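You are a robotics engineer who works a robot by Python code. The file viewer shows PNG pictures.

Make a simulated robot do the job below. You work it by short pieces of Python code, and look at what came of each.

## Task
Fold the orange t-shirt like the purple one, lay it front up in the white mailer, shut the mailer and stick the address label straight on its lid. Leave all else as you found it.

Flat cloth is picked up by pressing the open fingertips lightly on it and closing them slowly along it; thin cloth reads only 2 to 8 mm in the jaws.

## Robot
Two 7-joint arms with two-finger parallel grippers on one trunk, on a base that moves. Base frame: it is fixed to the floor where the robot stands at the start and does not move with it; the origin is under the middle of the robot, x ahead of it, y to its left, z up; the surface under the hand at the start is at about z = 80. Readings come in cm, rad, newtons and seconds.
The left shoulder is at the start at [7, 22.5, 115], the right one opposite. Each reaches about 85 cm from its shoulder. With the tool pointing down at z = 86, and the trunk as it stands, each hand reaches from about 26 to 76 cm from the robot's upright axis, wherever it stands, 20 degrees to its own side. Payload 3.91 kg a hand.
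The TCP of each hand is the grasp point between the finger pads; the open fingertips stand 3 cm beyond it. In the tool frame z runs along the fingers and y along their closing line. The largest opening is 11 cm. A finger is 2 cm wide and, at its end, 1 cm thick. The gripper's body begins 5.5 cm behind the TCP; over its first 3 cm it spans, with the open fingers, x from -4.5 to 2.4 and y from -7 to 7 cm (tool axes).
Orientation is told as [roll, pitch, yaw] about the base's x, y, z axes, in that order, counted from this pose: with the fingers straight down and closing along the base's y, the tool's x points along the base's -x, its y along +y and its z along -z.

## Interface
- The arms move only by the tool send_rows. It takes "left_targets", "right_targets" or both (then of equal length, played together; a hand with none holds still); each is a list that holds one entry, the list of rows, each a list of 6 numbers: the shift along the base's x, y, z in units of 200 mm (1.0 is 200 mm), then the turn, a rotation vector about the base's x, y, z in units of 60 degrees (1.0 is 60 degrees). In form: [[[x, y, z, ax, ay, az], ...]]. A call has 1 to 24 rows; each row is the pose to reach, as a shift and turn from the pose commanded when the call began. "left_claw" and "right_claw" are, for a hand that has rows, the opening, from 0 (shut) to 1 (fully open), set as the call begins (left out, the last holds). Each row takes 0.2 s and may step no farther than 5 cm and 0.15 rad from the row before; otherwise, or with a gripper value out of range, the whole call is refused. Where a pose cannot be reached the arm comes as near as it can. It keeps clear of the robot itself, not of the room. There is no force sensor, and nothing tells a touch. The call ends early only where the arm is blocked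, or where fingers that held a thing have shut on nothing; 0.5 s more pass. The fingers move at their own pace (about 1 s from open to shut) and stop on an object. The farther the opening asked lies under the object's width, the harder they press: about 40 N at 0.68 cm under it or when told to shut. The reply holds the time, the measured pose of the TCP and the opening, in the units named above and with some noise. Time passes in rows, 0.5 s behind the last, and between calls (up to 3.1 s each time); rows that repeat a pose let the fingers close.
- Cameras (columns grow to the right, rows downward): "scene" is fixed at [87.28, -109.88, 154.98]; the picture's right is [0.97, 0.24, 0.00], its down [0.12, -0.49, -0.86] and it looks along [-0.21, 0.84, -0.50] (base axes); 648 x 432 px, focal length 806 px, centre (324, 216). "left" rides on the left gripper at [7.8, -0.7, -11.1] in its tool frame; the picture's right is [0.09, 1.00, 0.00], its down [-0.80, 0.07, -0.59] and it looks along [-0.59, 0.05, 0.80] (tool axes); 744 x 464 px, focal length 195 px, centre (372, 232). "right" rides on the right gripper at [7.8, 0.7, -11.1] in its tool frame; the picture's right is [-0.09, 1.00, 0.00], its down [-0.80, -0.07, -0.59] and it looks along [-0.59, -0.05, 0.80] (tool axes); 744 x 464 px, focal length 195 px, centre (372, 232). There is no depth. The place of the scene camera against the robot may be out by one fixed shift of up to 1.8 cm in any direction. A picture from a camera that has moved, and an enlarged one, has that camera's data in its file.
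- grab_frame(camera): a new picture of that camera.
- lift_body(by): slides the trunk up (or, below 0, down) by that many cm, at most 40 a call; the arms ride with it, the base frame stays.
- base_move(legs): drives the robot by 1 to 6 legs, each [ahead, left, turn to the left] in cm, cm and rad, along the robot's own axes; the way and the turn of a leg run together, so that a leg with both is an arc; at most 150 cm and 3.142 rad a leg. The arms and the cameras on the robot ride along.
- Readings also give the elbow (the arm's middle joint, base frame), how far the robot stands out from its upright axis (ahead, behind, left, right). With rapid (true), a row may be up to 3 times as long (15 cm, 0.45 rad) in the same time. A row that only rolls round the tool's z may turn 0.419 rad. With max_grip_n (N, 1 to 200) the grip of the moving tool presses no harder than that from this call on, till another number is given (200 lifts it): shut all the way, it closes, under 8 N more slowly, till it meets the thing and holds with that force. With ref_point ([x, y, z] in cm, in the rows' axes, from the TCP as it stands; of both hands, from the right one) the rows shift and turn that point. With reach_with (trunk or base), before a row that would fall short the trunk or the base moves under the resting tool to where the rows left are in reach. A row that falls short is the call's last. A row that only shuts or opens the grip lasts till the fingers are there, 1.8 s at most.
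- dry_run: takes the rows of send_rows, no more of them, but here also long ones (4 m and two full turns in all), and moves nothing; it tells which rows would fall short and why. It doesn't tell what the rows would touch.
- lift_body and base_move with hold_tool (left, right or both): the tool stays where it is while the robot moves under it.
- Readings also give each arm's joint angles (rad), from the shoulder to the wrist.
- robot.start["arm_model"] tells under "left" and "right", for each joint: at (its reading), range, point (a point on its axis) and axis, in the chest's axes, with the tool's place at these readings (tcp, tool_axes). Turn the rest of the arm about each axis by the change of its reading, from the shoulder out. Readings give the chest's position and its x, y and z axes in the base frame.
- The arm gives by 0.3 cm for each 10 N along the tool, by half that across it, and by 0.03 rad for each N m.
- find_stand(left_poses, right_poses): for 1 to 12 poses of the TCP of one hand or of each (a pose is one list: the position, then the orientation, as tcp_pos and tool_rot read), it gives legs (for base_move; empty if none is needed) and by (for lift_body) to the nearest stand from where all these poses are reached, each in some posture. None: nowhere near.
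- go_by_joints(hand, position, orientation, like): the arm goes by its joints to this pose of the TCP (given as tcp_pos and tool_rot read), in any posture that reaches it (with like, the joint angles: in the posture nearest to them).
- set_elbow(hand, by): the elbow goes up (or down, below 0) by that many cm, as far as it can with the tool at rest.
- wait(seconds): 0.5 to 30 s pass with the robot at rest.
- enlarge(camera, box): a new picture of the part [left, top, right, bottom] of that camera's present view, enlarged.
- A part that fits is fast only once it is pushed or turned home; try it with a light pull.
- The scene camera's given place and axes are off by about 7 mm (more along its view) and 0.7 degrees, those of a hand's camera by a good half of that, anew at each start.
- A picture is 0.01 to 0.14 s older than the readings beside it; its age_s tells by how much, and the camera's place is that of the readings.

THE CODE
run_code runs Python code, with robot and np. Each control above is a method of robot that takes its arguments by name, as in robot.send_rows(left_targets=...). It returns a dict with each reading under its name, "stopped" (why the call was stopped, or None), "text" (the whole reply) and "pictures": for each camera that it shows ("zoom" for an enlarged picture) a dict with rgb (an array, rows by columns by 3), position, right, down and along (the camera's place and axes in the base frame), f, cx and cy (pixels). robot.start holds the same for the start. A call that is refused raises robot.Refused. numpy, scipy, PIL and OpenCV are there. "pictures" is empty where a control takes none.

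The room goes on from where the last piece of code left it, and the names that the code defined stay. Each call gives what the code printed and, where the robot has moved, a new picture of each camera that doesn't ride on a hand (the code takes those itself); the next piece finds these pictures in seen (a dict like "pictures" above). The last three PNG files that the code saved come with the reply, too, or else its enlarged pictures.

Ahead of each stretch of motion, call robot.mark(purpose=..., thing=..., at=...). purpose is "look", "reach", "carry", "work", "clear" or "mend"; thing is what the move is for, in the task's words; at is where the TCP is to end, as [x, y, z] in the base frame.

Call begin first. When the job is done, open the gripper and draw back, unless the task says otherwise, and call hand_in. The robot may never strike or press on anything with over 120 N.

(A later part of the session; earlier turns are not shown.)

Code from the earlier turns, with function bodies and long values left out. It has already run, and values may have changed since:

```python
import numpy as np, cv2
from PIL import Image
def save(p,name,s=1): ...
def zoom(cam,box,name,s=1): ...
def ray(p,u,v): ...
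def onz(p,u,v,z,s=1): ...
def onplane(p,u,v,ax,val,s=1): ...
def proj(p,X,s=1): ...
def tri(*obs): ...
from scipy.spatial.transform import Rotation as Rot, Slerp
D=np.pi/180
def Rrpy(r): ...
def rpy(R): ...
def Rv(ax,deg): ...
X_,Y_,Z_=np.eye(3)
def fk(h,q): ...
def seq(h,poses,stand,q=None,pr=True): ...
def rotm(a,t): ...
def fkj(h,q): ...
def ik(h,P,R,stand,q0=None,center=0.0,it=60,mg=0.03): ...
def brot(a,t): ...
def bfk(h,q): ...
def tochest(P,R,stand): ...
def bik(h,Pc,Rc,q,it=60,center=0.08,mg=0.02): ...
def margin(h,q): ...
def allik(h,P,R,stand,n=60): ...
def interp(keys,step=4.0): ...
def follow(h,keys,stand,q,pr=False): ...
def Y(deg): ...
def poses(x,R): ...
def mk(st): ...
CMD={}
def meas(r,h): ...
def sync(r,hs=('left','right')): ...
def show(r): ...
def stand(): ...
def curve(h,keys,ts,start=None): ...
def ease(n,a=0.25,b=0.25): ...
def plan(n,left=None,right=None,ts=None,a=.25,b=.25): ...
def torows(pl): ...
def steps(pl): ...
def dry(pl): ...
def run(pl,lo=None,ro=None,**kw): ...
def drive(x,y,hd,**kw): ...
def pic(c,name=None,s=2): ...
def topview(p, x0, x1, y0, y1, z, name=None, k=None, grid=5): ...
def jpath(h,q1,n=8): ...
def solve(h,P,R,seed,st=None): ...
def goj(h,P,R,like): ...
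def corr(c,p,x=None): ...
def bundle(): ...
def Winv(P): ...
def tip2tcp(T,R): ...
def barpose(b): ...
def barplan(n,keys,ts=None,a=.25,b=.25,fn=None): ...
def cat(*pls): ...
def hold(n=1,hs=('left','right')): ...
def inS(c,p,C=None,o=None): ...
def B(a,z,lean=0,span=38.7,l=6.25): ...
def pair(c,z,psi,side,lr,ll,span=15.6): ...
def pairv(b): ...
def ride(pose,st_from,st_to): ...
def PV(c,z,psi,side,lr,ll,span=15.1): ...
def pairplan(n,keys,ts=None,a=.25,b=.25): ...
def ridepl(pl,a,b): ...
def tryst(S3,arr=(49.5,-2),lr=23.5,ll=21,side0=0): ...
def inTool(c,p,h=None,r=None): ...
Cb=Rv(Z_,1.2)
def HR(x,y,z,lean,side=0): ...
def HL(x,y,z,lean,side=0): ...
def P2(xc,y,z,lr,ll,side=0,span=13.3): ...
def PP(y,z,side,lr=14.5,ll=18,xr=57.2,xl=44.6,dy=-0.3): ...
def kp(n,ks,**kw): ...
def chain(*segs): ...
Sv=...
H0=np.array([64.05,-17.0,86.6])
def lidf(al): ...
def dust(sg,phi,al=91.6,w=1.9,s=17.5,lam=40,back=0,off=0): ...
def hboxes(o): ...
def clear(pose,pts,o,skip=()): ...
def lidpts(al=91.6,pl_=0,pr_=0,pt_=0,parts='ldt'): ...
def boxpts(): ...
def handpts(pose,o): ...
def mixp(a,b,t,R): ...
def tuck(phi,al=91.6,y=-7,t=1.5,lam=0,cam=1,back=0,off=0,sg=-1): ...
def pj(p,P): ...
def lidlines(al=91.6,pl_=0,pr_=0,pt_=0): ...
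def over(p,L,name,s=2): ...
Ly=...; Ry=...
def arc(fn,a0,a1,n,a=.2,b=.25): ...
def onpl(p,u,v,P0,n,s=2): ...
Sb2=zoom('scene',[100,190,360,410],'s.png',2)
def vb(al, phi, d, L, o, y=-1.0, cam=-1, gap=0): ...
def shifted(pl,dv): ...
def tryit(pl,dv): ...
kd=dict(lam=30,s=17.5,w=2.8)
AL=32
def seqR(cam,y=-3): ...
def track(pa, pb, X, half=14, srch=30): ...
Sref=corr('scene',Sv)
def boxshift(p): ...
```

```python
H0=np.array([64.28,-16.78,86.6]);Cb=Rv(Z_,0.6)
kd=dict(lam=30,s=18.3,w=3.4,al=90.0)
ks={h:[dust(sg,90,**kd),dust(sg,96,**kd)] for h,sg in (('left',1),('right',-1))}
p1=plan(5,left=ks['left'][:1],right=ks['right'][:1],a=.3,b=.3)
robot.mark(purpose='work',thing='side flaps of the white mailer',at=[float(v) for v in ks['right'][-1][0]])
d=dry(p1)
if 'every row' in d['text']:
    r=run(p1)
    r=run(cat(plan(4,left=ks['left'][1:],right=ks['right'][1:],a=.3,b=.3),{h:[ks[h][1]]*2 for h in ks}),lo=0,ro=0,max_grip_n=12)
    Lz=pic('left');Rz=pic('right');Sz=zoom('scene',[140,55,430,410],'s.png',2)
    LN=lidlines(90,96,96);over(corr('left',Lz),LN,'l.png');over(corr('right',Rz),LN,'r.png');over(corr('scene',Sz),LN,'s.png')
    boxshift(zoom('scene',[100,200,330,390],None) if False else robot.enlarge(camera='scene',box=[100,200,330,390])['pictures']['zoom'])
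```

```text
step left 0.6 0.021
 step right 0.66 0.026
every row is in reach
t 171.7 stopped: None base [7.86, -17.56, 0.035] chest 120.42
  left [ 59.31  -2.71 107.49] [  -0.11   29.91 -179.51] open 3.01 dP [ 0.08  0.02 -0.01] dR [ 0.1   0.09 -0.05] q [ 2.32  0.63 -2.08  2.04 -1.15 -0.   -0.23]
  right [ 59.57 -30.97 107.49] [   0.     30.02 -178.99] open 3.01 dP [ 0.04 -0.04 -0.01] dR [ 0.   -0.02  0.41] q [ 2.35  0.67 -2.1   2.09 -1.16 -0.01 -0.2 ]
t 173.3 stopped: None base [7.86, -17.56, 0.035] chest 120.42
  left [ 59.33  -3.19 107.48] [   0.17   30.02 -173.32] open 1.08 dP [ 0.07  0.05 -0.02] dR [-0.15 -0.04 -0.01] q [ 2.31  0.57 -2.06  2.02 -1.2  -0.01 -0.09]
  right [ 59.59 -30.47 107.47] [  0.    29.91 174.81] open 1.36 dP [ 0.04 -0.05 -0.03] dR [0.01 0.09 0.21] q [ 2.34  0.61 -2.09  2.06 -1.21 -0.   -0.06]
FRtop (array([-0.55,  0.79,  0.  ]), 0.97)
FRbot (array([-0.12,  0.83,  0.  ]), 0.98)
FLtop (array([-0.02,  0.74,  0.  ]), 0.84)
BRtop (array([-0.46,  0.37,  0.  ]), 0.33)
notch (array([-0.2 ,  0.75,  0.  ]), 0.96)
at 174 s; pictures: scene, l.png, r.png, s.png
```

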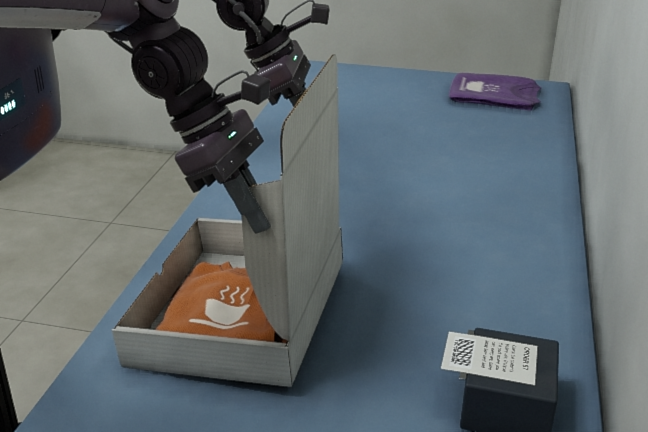

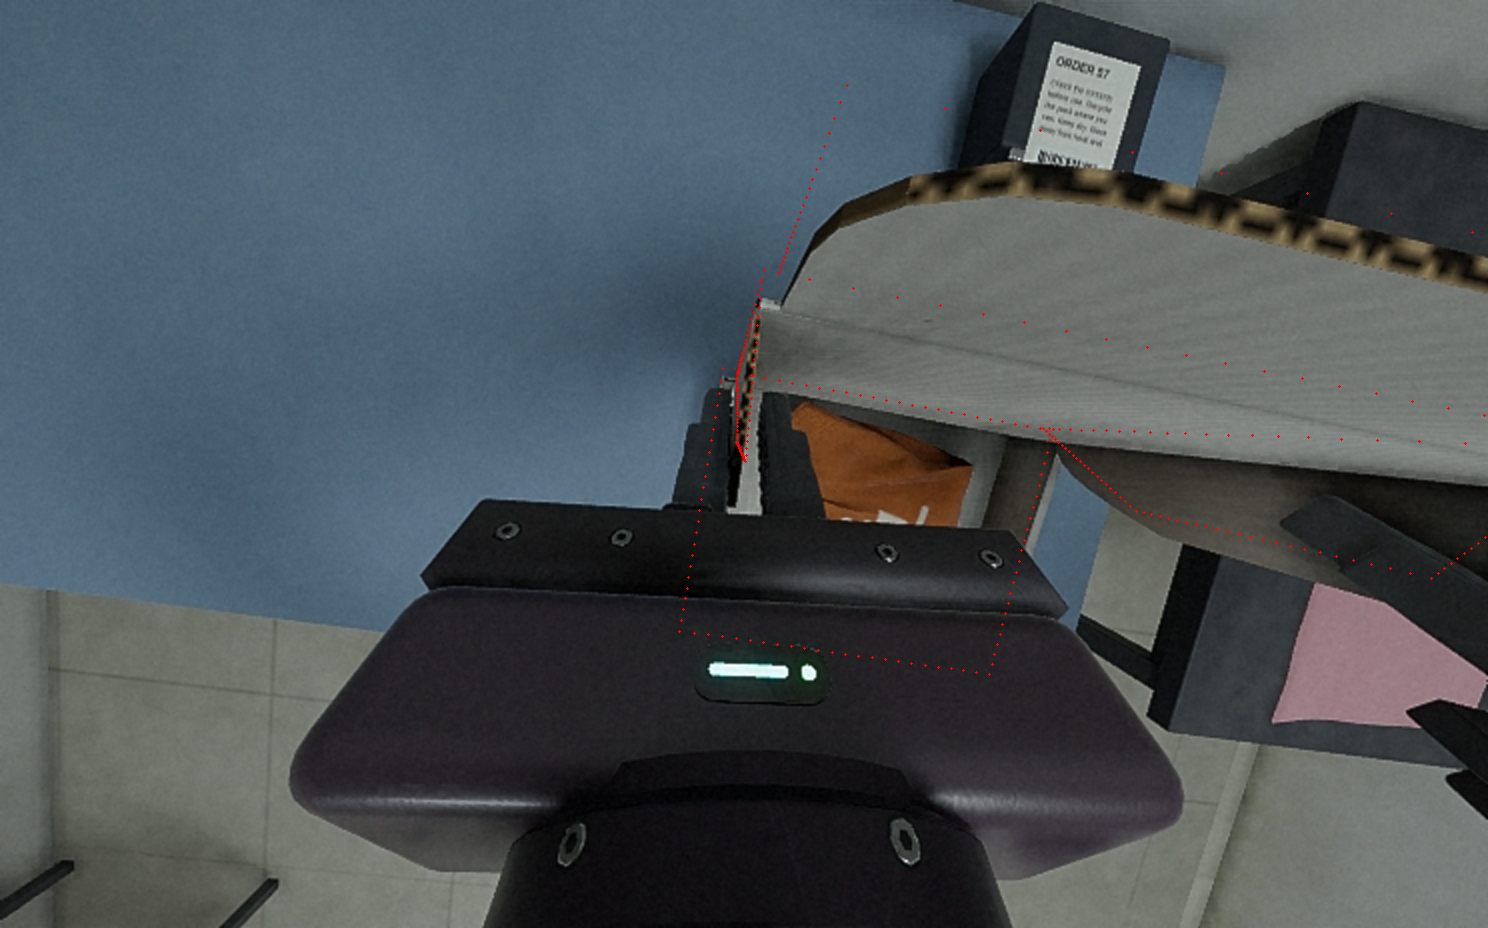

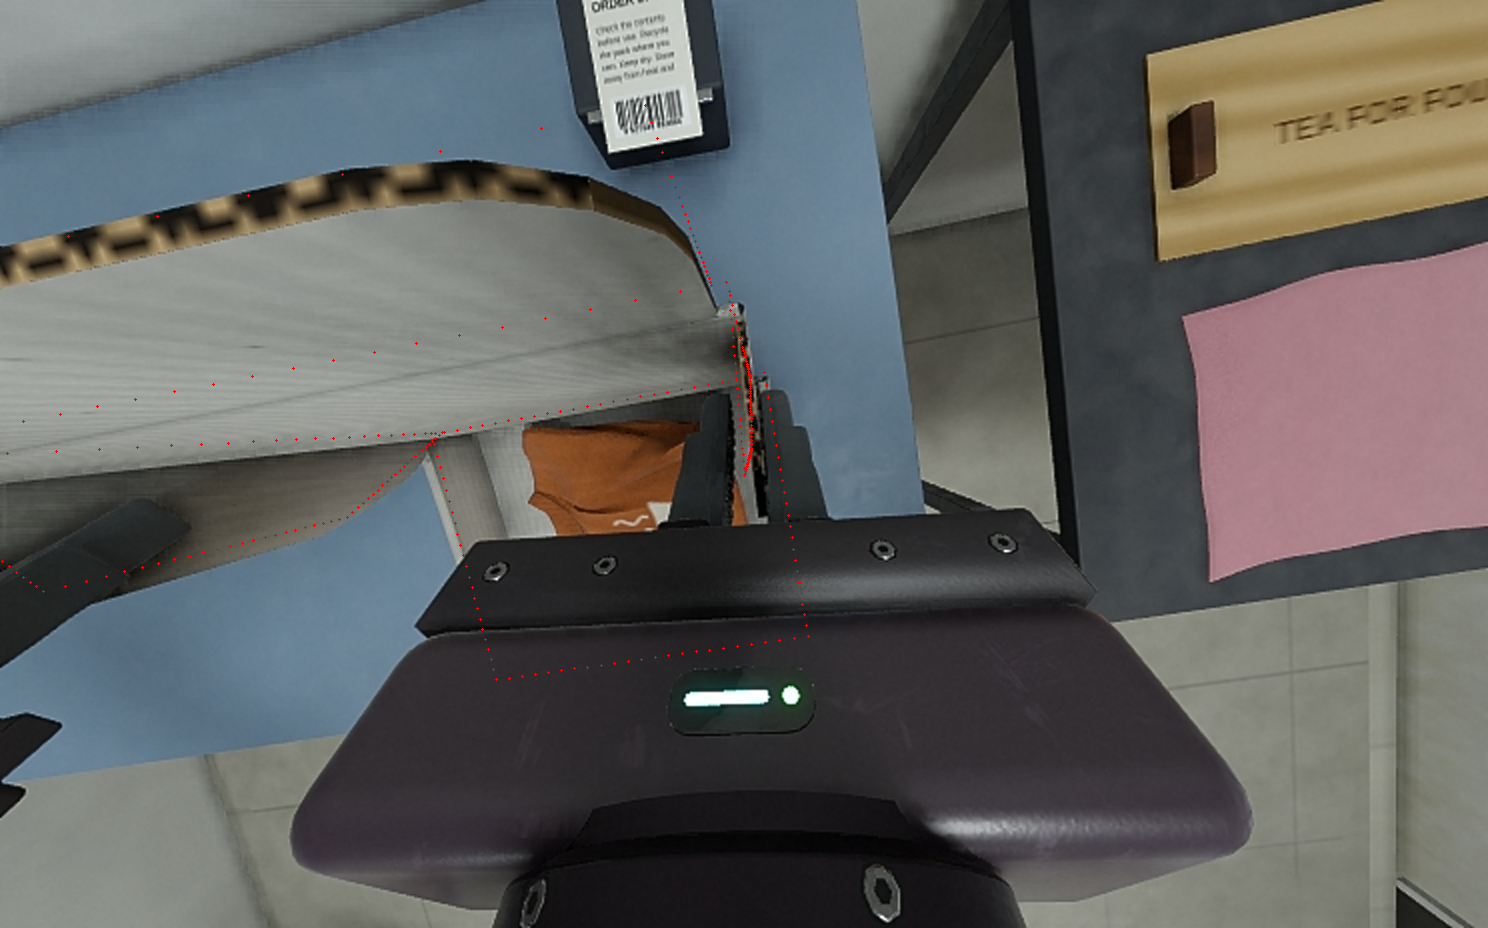

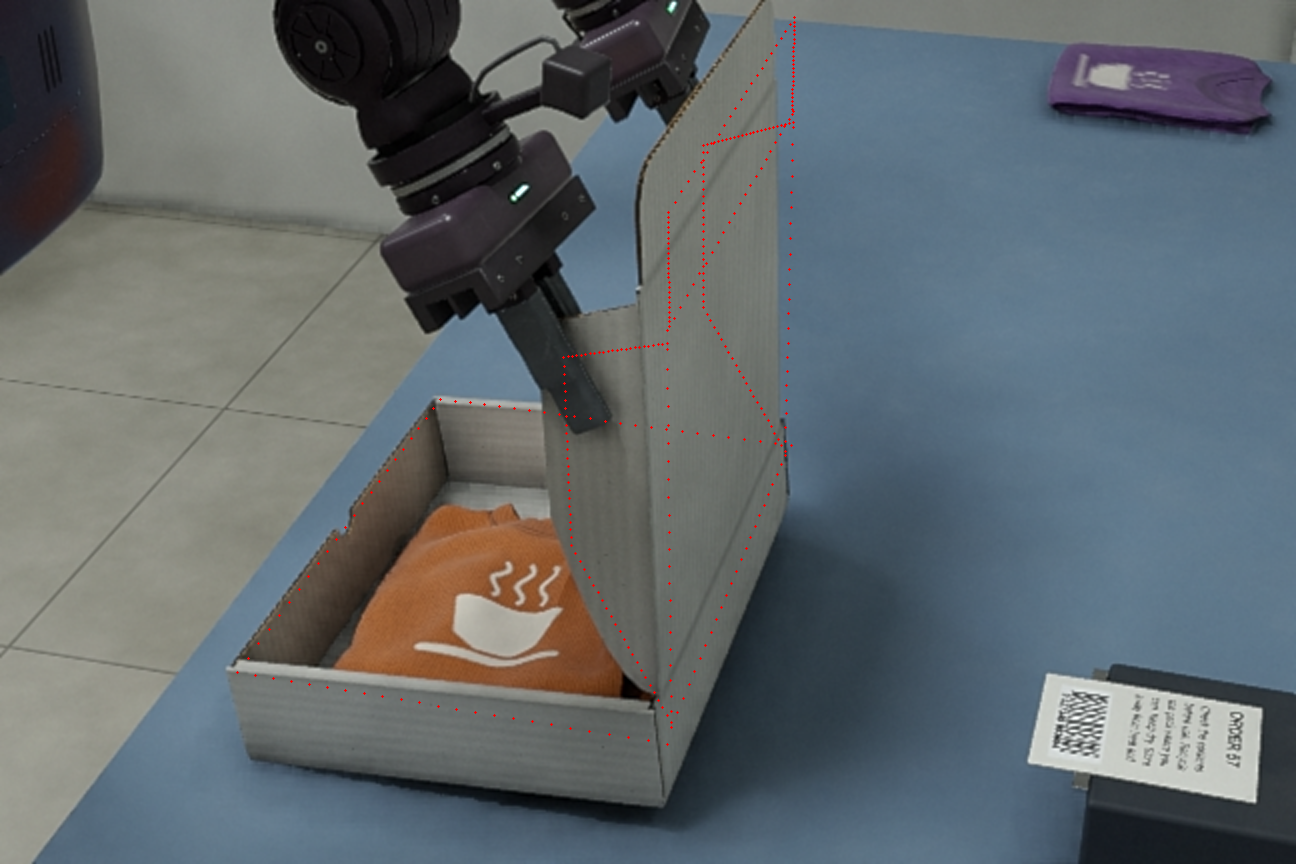

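```python
Sz=zoom('scene',[100,130,380,410],'s.png',2);Lz=zoom('left',[330,120,600,290],'l.png',2);Rz=zoom('right',[150,120,420,290],'r.png',2)
zz=robot.enlarge(camera='scene',box=[100,200,330,390]);print(zz['text'][:900])
```

```text
2.27 times; it has an f, cx and cy of its own
at 174 s; pictures: s.png, l.png, r.png
```

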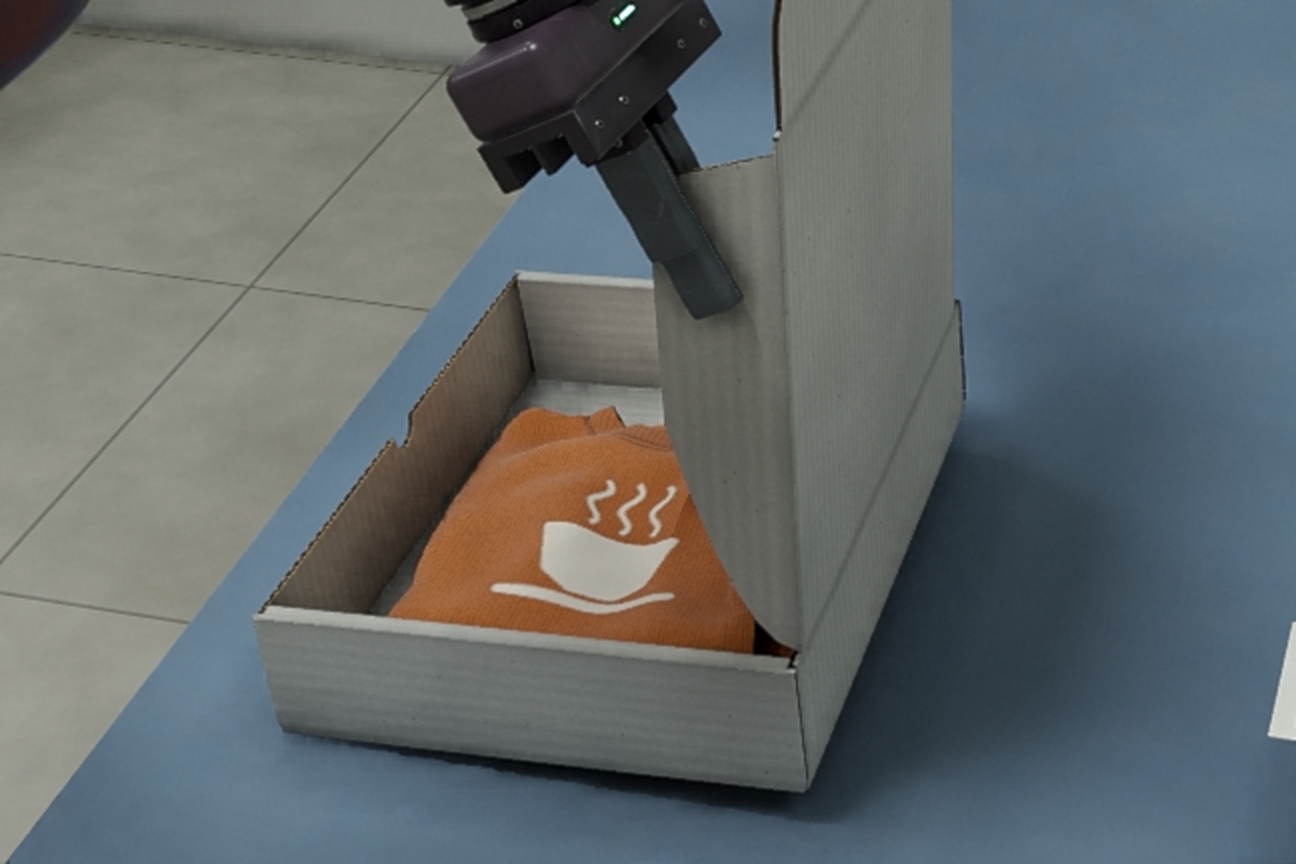

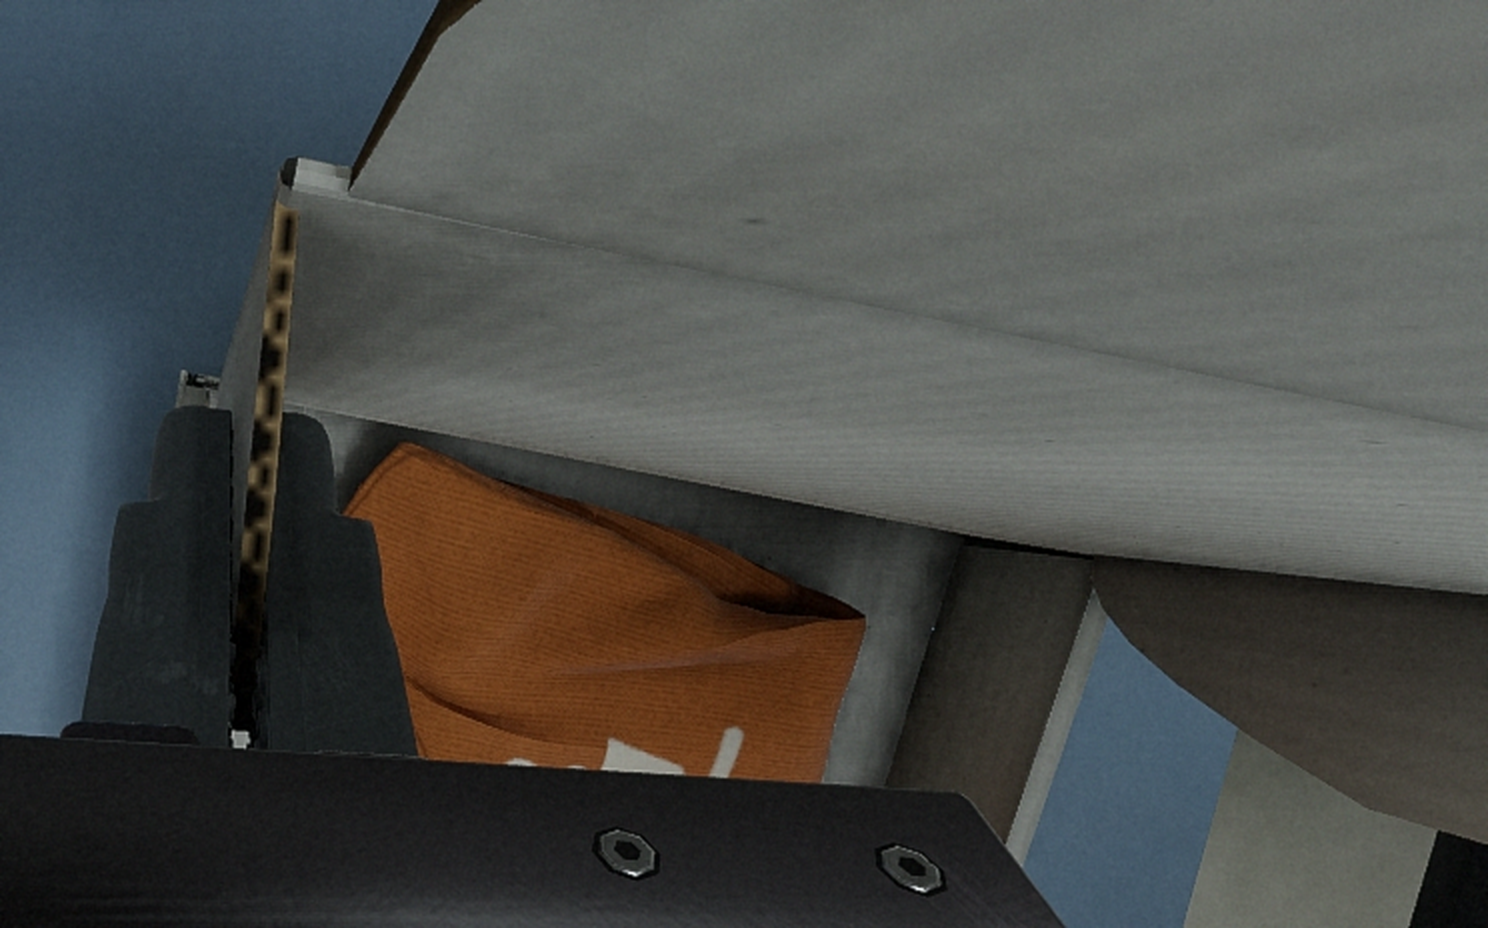

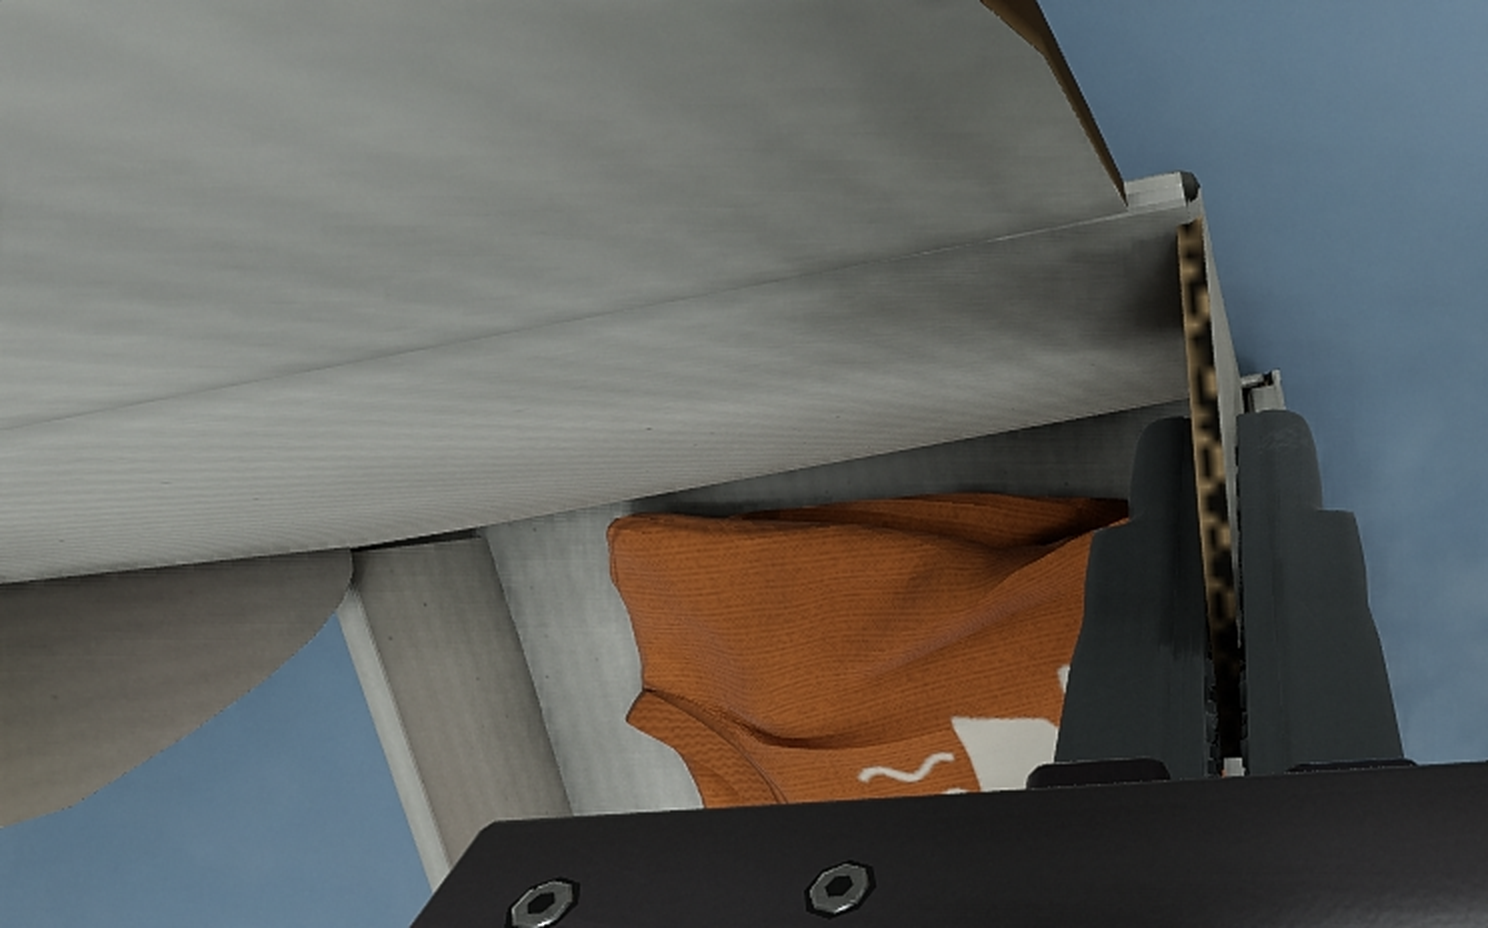

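```python
s_,l_,r_=corr('scene',Sz),corr('left',Lz),corr('right',Rz)
print('lidR',tri((s_,777,135,2),(r_,1190,186,2)))
print('BRtop',tri((s_,798,672,2),(r_,1280,371,2)))
print('BLtop',tri((s_,961,301,2),(l_,181,371,2)))
print('FRtop',onz(s_,253,616,86.5,2).round(2),'FLtop',onz(s_,516,272,86.5,2).round(2))
print('lidL',[onz(l_,288,172,z,2).round(2) for z in (112,112.3)],'lidR',[onz(r_,1190,186,z,2).round(2) for z in (112,112.3)])
print('BL',[onz(l_,181,371,z,2).round(2) for z in (88.2,88.5)],'BR',[onz(r_,1280,371,z,2).round(2) for z in (88.2,88.5)])
```

```text
lidR (array([ 63.21, -31.13, 112.65]), [0.0, 0.0])
BRtop (array([ 64.08, -32.36,  88.7 ]), [0.0, 0.0])
BLtop (array([63.62, -1.3 , 88.38]), [0.16, 0.16])
FRtop [ 39.33 -32.18  86.5 ] FLtop [39.23 -1.41 86.5 ]
lidL [array([ 62.92,  -2.57, 112.  ]), array([ 62.83,  -2.56, 112.3 ])] lidR [array([ 63.39, -31.12, 112.  ]), array([ 63.3 , -31.12, 112.3 ])]
BL [array([63.49, -1.34, 88.2 ]), array([63.46, -1.35, 88.5 ])] BR [array([ 64.12, -32.38,  88.2 ]), array([ 64.09, -32.37,  88.5 ])]
at 174 s; pictures: none, as the robot has not moved
```

```python
Hn=np.array([63.7,-16.86,88.5]);H0=np.array([64.15,-16.85,86.62]);Cb=Rv(Z_,1.0);eyb=Cb@Y_
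G0={h:(CMD[h][0].copy(),CMD[h][1].copy()) for h in CMD}
def pull(h,al,k=1.0):
    Q=Rot.from_rotvec(eyb*(al-88.4)*D).as_matrix()
    return (Hn+(H0-Hn)*k+Q@(G0[h][0]-Hn),Q@G0[h][1])
def sm(t): t=min(max(t,0),1);return t*t*(3-2*t)
E_=ease(10,.3,.3)
pl={h:[pull(h,88.4+(68-88.4)*s,sm((i+1)/6)) for i,s in enumerate(E_)] for h in ('left','right')}
d=dry(pl)
if 'every row' in d['text']:
    robot.mark(purpose='work',thing='lid of the white mailer',at=[float(v) for v in pl['right'][-1][0]])
    r=run(pl)
    Sz=zoom('scene',[100,130,380,410],'s.png',2);over(corr('scene',Sz),lidlines(68,96,96),'s.png')
    boxshift(robot.enlarge(camera='scene',box=[100,200,330,390])['pictures']['zoom'])
    pl2={h:[pull(h,a) for a in np.linspace(65,32,12)] for h in ('left','right')}
    for dx in (20,22,24,26,28,30,32):
        print(dx,tryit(pl2,(dx,0,0))[:200].replace('\n',' | '))
```

```text
step left 1.04 0.046
 step right 1.04 0.046
every row is in reach
t 176.4 stopped: None base [7.87, -17.56, 0.035] chest 120.39
  left [ 53.4   -3.15 102.94] [   3.32   50.08 -171.03] open 0.28 dP [ 0.04  0.19 -0.02] dR [-0.2   0.17  0.16] q [ 2.27  0.49 -2.16  2.41 -1.24 -0.59  0.38]
  right [ 53.79 -30.67 102.96] [ -3.32  49.9  172.29] open 0.28 dP [ 0.14 -0.15  0.06] dR [-0.06  0.34 -0.15] q [ 2.29  0.51 -2.18  2.44 -1.28 -0.58  0.44]
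FRtop (array([-0.  ,  0.69,  0.  ]), 0.99)
FRbot (array([0.04, 0.65, 0.  ]), 0.98)
FLtop (array([-0.59, -0.58,  0.  ]), 0.52)
BRtop (array([-0.01,  0.36,  0.  ]), 0.77)
notch (array([0.21, 0.72, 0.  ]), 0.97)
20 right hand would fall short: row 11, 12 (row 11: joint 3 at its end (1 is at the shoulder); short by 0.7 cm and 0.035 rad; another posture of the arm reaches the last pose; with reach_with the robot l
22 left hand would fall short: row 12 (row 12: joint 3 at its end (1 is at the shoulder); short by 0.9 cm and 0.052 rad; another posture of the arm reaches the last pose; with reach_with the robot looks 
24 left hand would fall short: row 12 (row 12: joint 3 at its end (1 is at the shoulder); short by 0.7 cm and 0.035 rad; another posture of the arm reaches the last pose; with reach_with the robot looks 
26 every row is in reach
28 every row is in reach
30 every row is in reach
32 every row is in reach
at 177 s; pictures: scene, s.png
```

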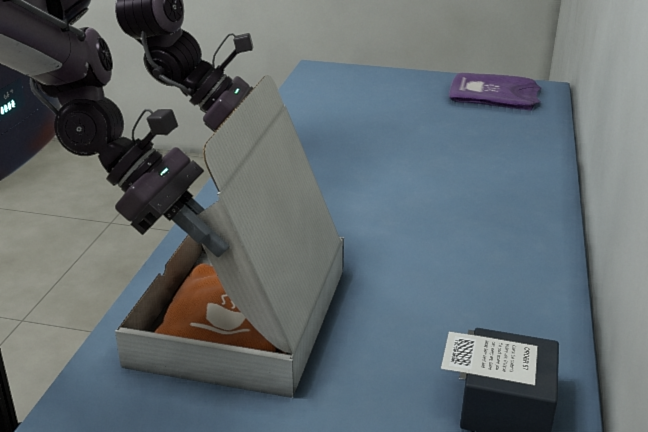

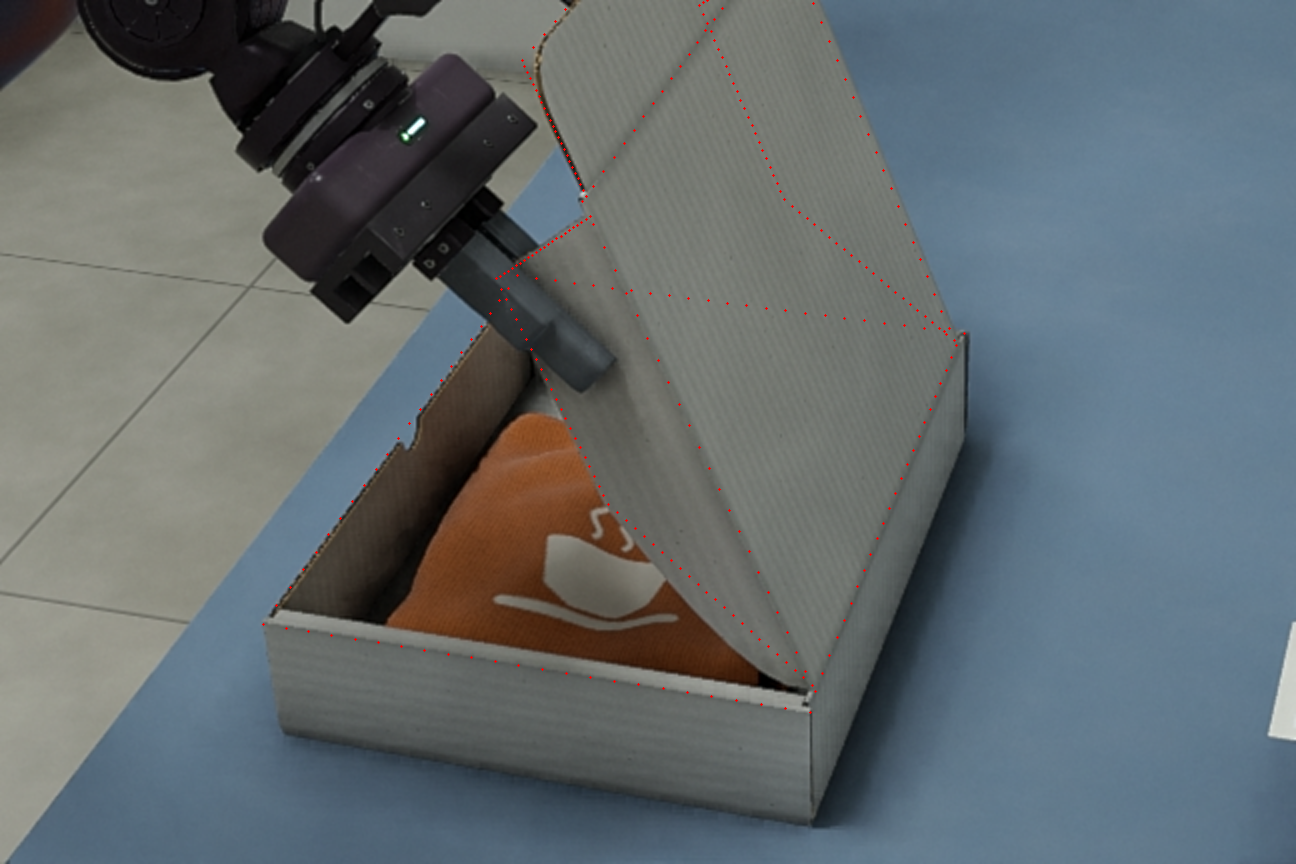

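```python
kd=dict(lam=30,s=18.3,w=3.4)
def seqR(cam,y=-3):
    p0=pull('right',AL);p1=(p0[0]-7.5*p0[1][:,2],p0[1])
    sg=-1 if cam<0 else 1
    p2=tip2tcp(H0+Cb@np.array([-25,-19.5,12]),Cb@Rv(Y_,-68)@Y(180+sg*10))
    p3=tip2tcp(H0+Cb@np.array([-24,-15,21]),Cb@Rv(Y_,-35)@Y(180+sg*50))
    return [p1,p2,p3,vb(AL,0,4,11,7,y=y,cam=cam,gap=2.5),vb(AL,0,4,11,7,y=y,cam=cam),vb(AL,50,4,11,7,y=y,cam=cam),vb(AL,108,4,11,7,y=y,cam=cam),vb(AL,108,4,11,7,y=y,cam=cam),vb(AL,108,4,11,7,y=y,cam=cam),vb(12,108,4,31,7,y=y,cam=cam)]
for cam in (-1,1):
  R_=[pull('right',a) for a in np.linspace(65,AL,11)]+[pull('right',AL)]+seqR(cam)
  L_=[pull('left',a) for a in np.linspace(65,AL,11)]+[dust(1,92,al=AL,**kd)]*8+[dust(1,92,al=AL,back=5,**kd)]+[tip2tcp(H0+Cb@np.array([-24,22,13]),Cb@Rv(Y_,-60)@Y(170))]*2
  R_=R_+[R_[-1]]*(len(L_)-len(R_));L_=L_+[L_[-1]]*(len(R_)-len(L_))
  for dx in (26,28,30,32):
    print(cam,dx,len(R_),tryit({'left':L_,'right':R_},(dx,0,0))[:520].replace('\n',' | '))
```

```text
-1 26 22 right hand would fall short: row 14 (row 14: joint 3, 5 at its end (1 is at the shoulder); short by 2.4 cm and 0.0 rad; another posture of the arm reaches the last pose; with reach_with the robot looks for a place from which the rows are in reach)
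-1 28 22 right hand would fall short: row 14 (row 14: joint 3, 5 at its end (1 is at the shoulder); short by 0.4 cm and 0.0 rad; another posture of the arm reaches the last pose; with reach_with the robot looks for a place from which the rows are in reach)
-1 30 22 every row is in reach
-1 32 22 every row is in reach
1 26 22 right hand would fall short: row 14 (row 14: joint 3, 5 at its end (1 is at the shoulder); short by 2.4 cm and 0.0 rad; another posture of the arm reaches the last pose; with reach_with the robot looks for a place from which the rows are in reach)
1 28 22 right hand would fall short: row 14 (row 14: joint 3, 5 at its end (1 is at the shoulder); short by 0.4 cm and 0.0 rad; another posture of the arm reaches the last pose; with reach_with the robot looks for a place from which the rows are in reach)
1 30 22 every row is in reach
1 32 22 every row is in reach
at 177 s; pictures: scene
```

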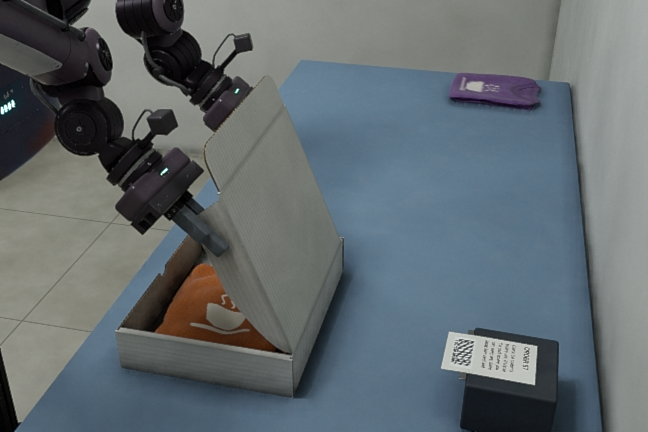

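```python
Lq=pic('left');Rq=pic('right')
ims=[topview(corr(c,p),-110,40,-110,70,0,k=3.4,grid=20) for c,p in (('left',Ly),('right',Ry),('left',Lq),('right',Rq))]
Image.fromarray(np.vstack([np.hstack(ims[:2]),np.hstack(ims[2:])])).save('t.png')
```

```text
at 177 s; pictures: t.png
```

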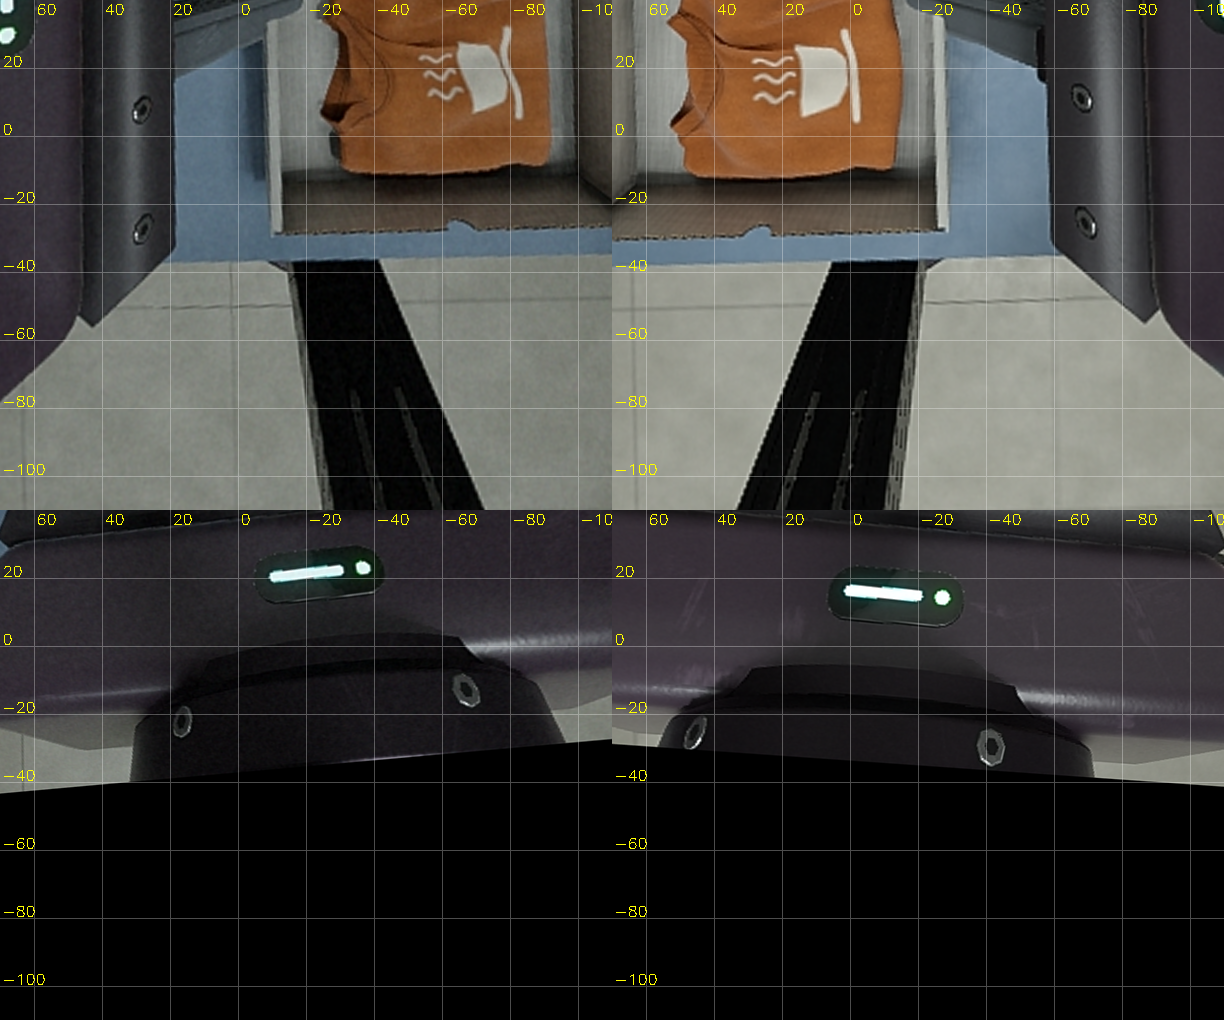

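```python
keep={h:CMD[h] for h in CMD}
robot.mark(purpose='work',thing='lid of the white mailer',at=[float(v) for v in pull('right',AL)[0]])
r=drive(-22,-18.2,1.2,hold_tool='both')
print(r['text'][:200]);print({h:(CMD[h][0]-keep[h][0]).round(2) for h in CMD})
Sz=zoom('scene',[100,130,380,410],'s.png',2);over(corr('scene',Sz),lidlines(68,96,96),'s.png')
boxshift(robot.enlarge(camera='scene',box=[100,200,330,390])['pictures']['zoom'])
```

```text
t 183.1 stopped: None base [-21.65, -18.53, 0.02] chest 120.45
  left [ 53.51  -3.28 102.92] [   3.38   50.19 -171.31] open 0.28 dP [0. 0. 0.] dR [0. 0. 0.] q [ 1.96  0.3  -2.25  1.26 -0.7  -0.25 -0.46]
  right [ 53.82 -30.85 102.99] [ -3.5   50.13 172.  ] open 0.28 dP [0. 0. 0.] dR [0. 0. 0.] q [ 1.97  0.3  -2.25  1.27 -0.72 -0.26 -0.43]
clock: 183.1
left_tcp_pos: [53.51, -3.28, 102.92]
left_tool_rot: [0.059, 0.876, -2.99]
left_opening: 0.28
left_joint angles: [1.963, 0.298, -2.253, 1.258, -0.696, -0.246, -0.456]
left_elbow: [11.9, 12
{'left': array([ 0.15,  0.06, -0.04]), 'right': array([ 0.17, -0.33,  0.09])}
FRtop (array([0.04, 0.54, 0.  ]), 0.91)
FRbot (array([0.17, 0.4 , 0.  ]), 0.94)
FLtop (array([-0.55, -0.94,  0.  ]), 0.51)
BRtop (array([0.03, 0.13, 0.  ]), 0.75)
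notch (array([0.29, 0.59, 0.  ]), 0.98)
at 183 s; pictures: scene, s.png
```

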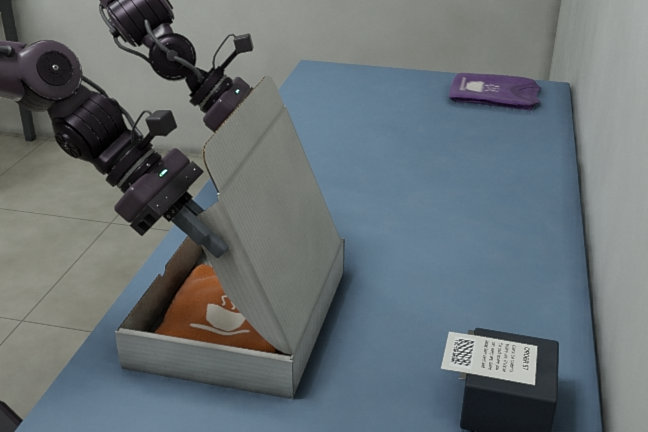

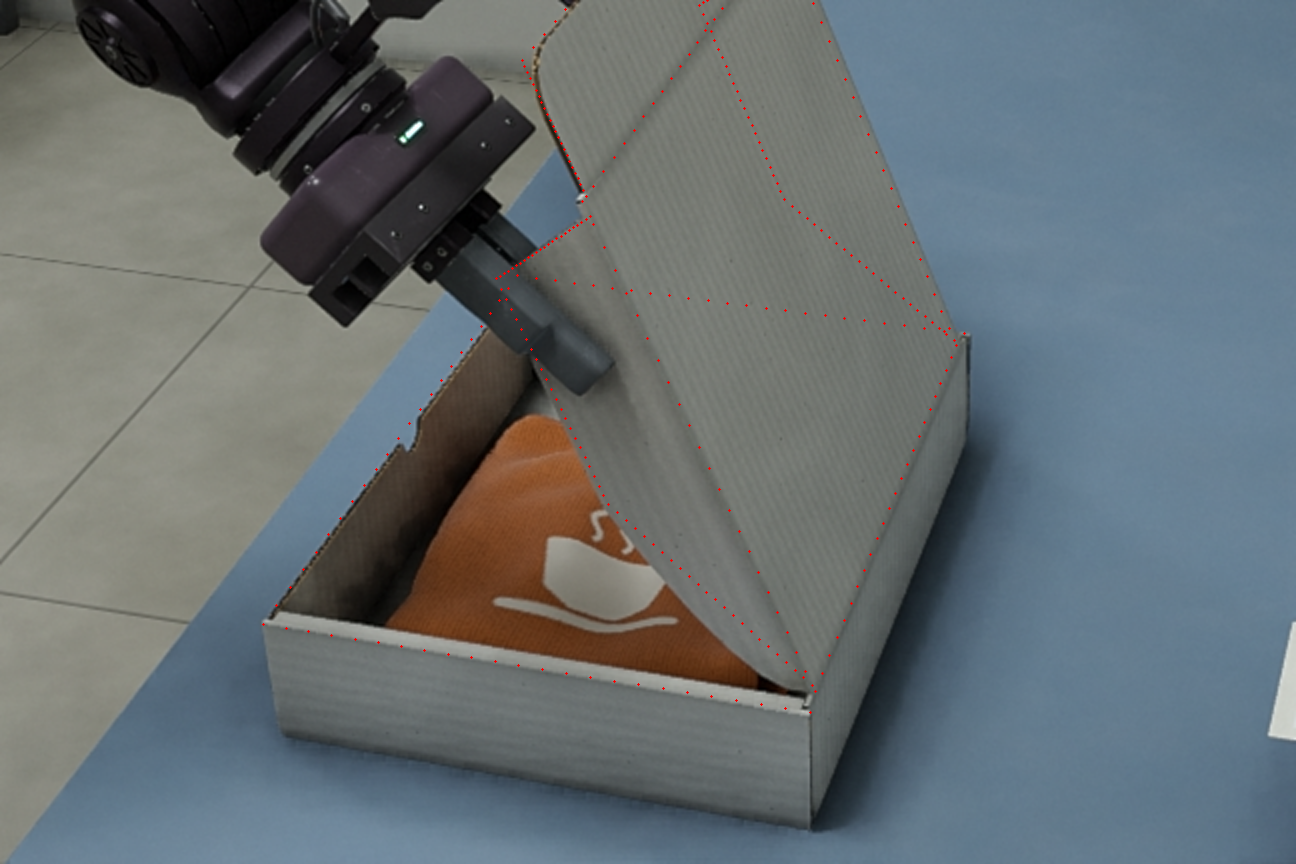

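```python
H0=np.array([64.24,-17.0,86.62]);Cb=Rv(Z_,0.8);eyb=Cb@Y_
G0={h:(CMD[h][0].copy(),CMD[h][1].copy()) for h in CMD}
def pull(h,al):
    Q=Rot.from_rotvec(eyb*(al-67.8)*D).as_matrix()
    return (H0+Q@(G0[h][0]-H0),Q@G0[h][1])
AL=31
pl={h:[pull(h,67.8+(AL-67.8)*s) for s in ease(16,.2,.3)] for h in ('left','right')}
print([clear(pl[h][-1],boxpts(),.3) for h in pl])
d=dry(pl)
if 'every row' in d['text']:
    r=run(pl)
    Sz=zoom('scene',[70,170,360,410],'s.png',2);over(corr('scene',Sz),lidlines(AL,96,96),'s.png')
    Lz=pic('left');Rz=pic('right');over(corr('left',Lz),lidlines(AL,96,96),'l.png');over(corr('right',Rz),lidlines(AL,96,96),'r.png')
    boxshift(robot.enlarge(camera='scene',box=[100,200,330,390])['pictures']['zoom'])
```

```text
[(1.3, 'motor'), (1.2, 'motor')]
 step left 0.95 0.049
 step right 0.96 0.049
every row is in reach
t 186.7 stopped: None base [-21.63, -18.53, 0.02] chest 120.43
  left [45.84 -3.38 93.35] [  60.79   84.11 -115.28] open 0.28 dP [-0.01  0.01 -0.01] dR [-0.23 -0.12  0.33] q [ 1.64  0.36 -2.57  1.52  0.58 -1.2  -1.08]
  right [ 46.2  -30.91  93.36] [-61.02  84.   116.48] open 0.28 dP [ 0.07  0.05 -0.01] dR [-0.21 -0.14  0.11] q [ 1.64  0.36 -2.57  1.53  0.56 -1.22 -1.06]
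FRtop (array([0.21, 0.51, 0.  ]), 0.52)
FRbot (array([0.47, 0.17, 0.  ]), 0.84)
FLtop (array([ 0.36, -1.98,  0.  ]), 0.2)
BRtop (array([0.17, 0.19, 0.  ]), 0.74)
notch (array([ 0.8 , -0.77,  0.  ]), 0.19)
at 187 s; pictures: scene, s.png, l.png, r.png
```

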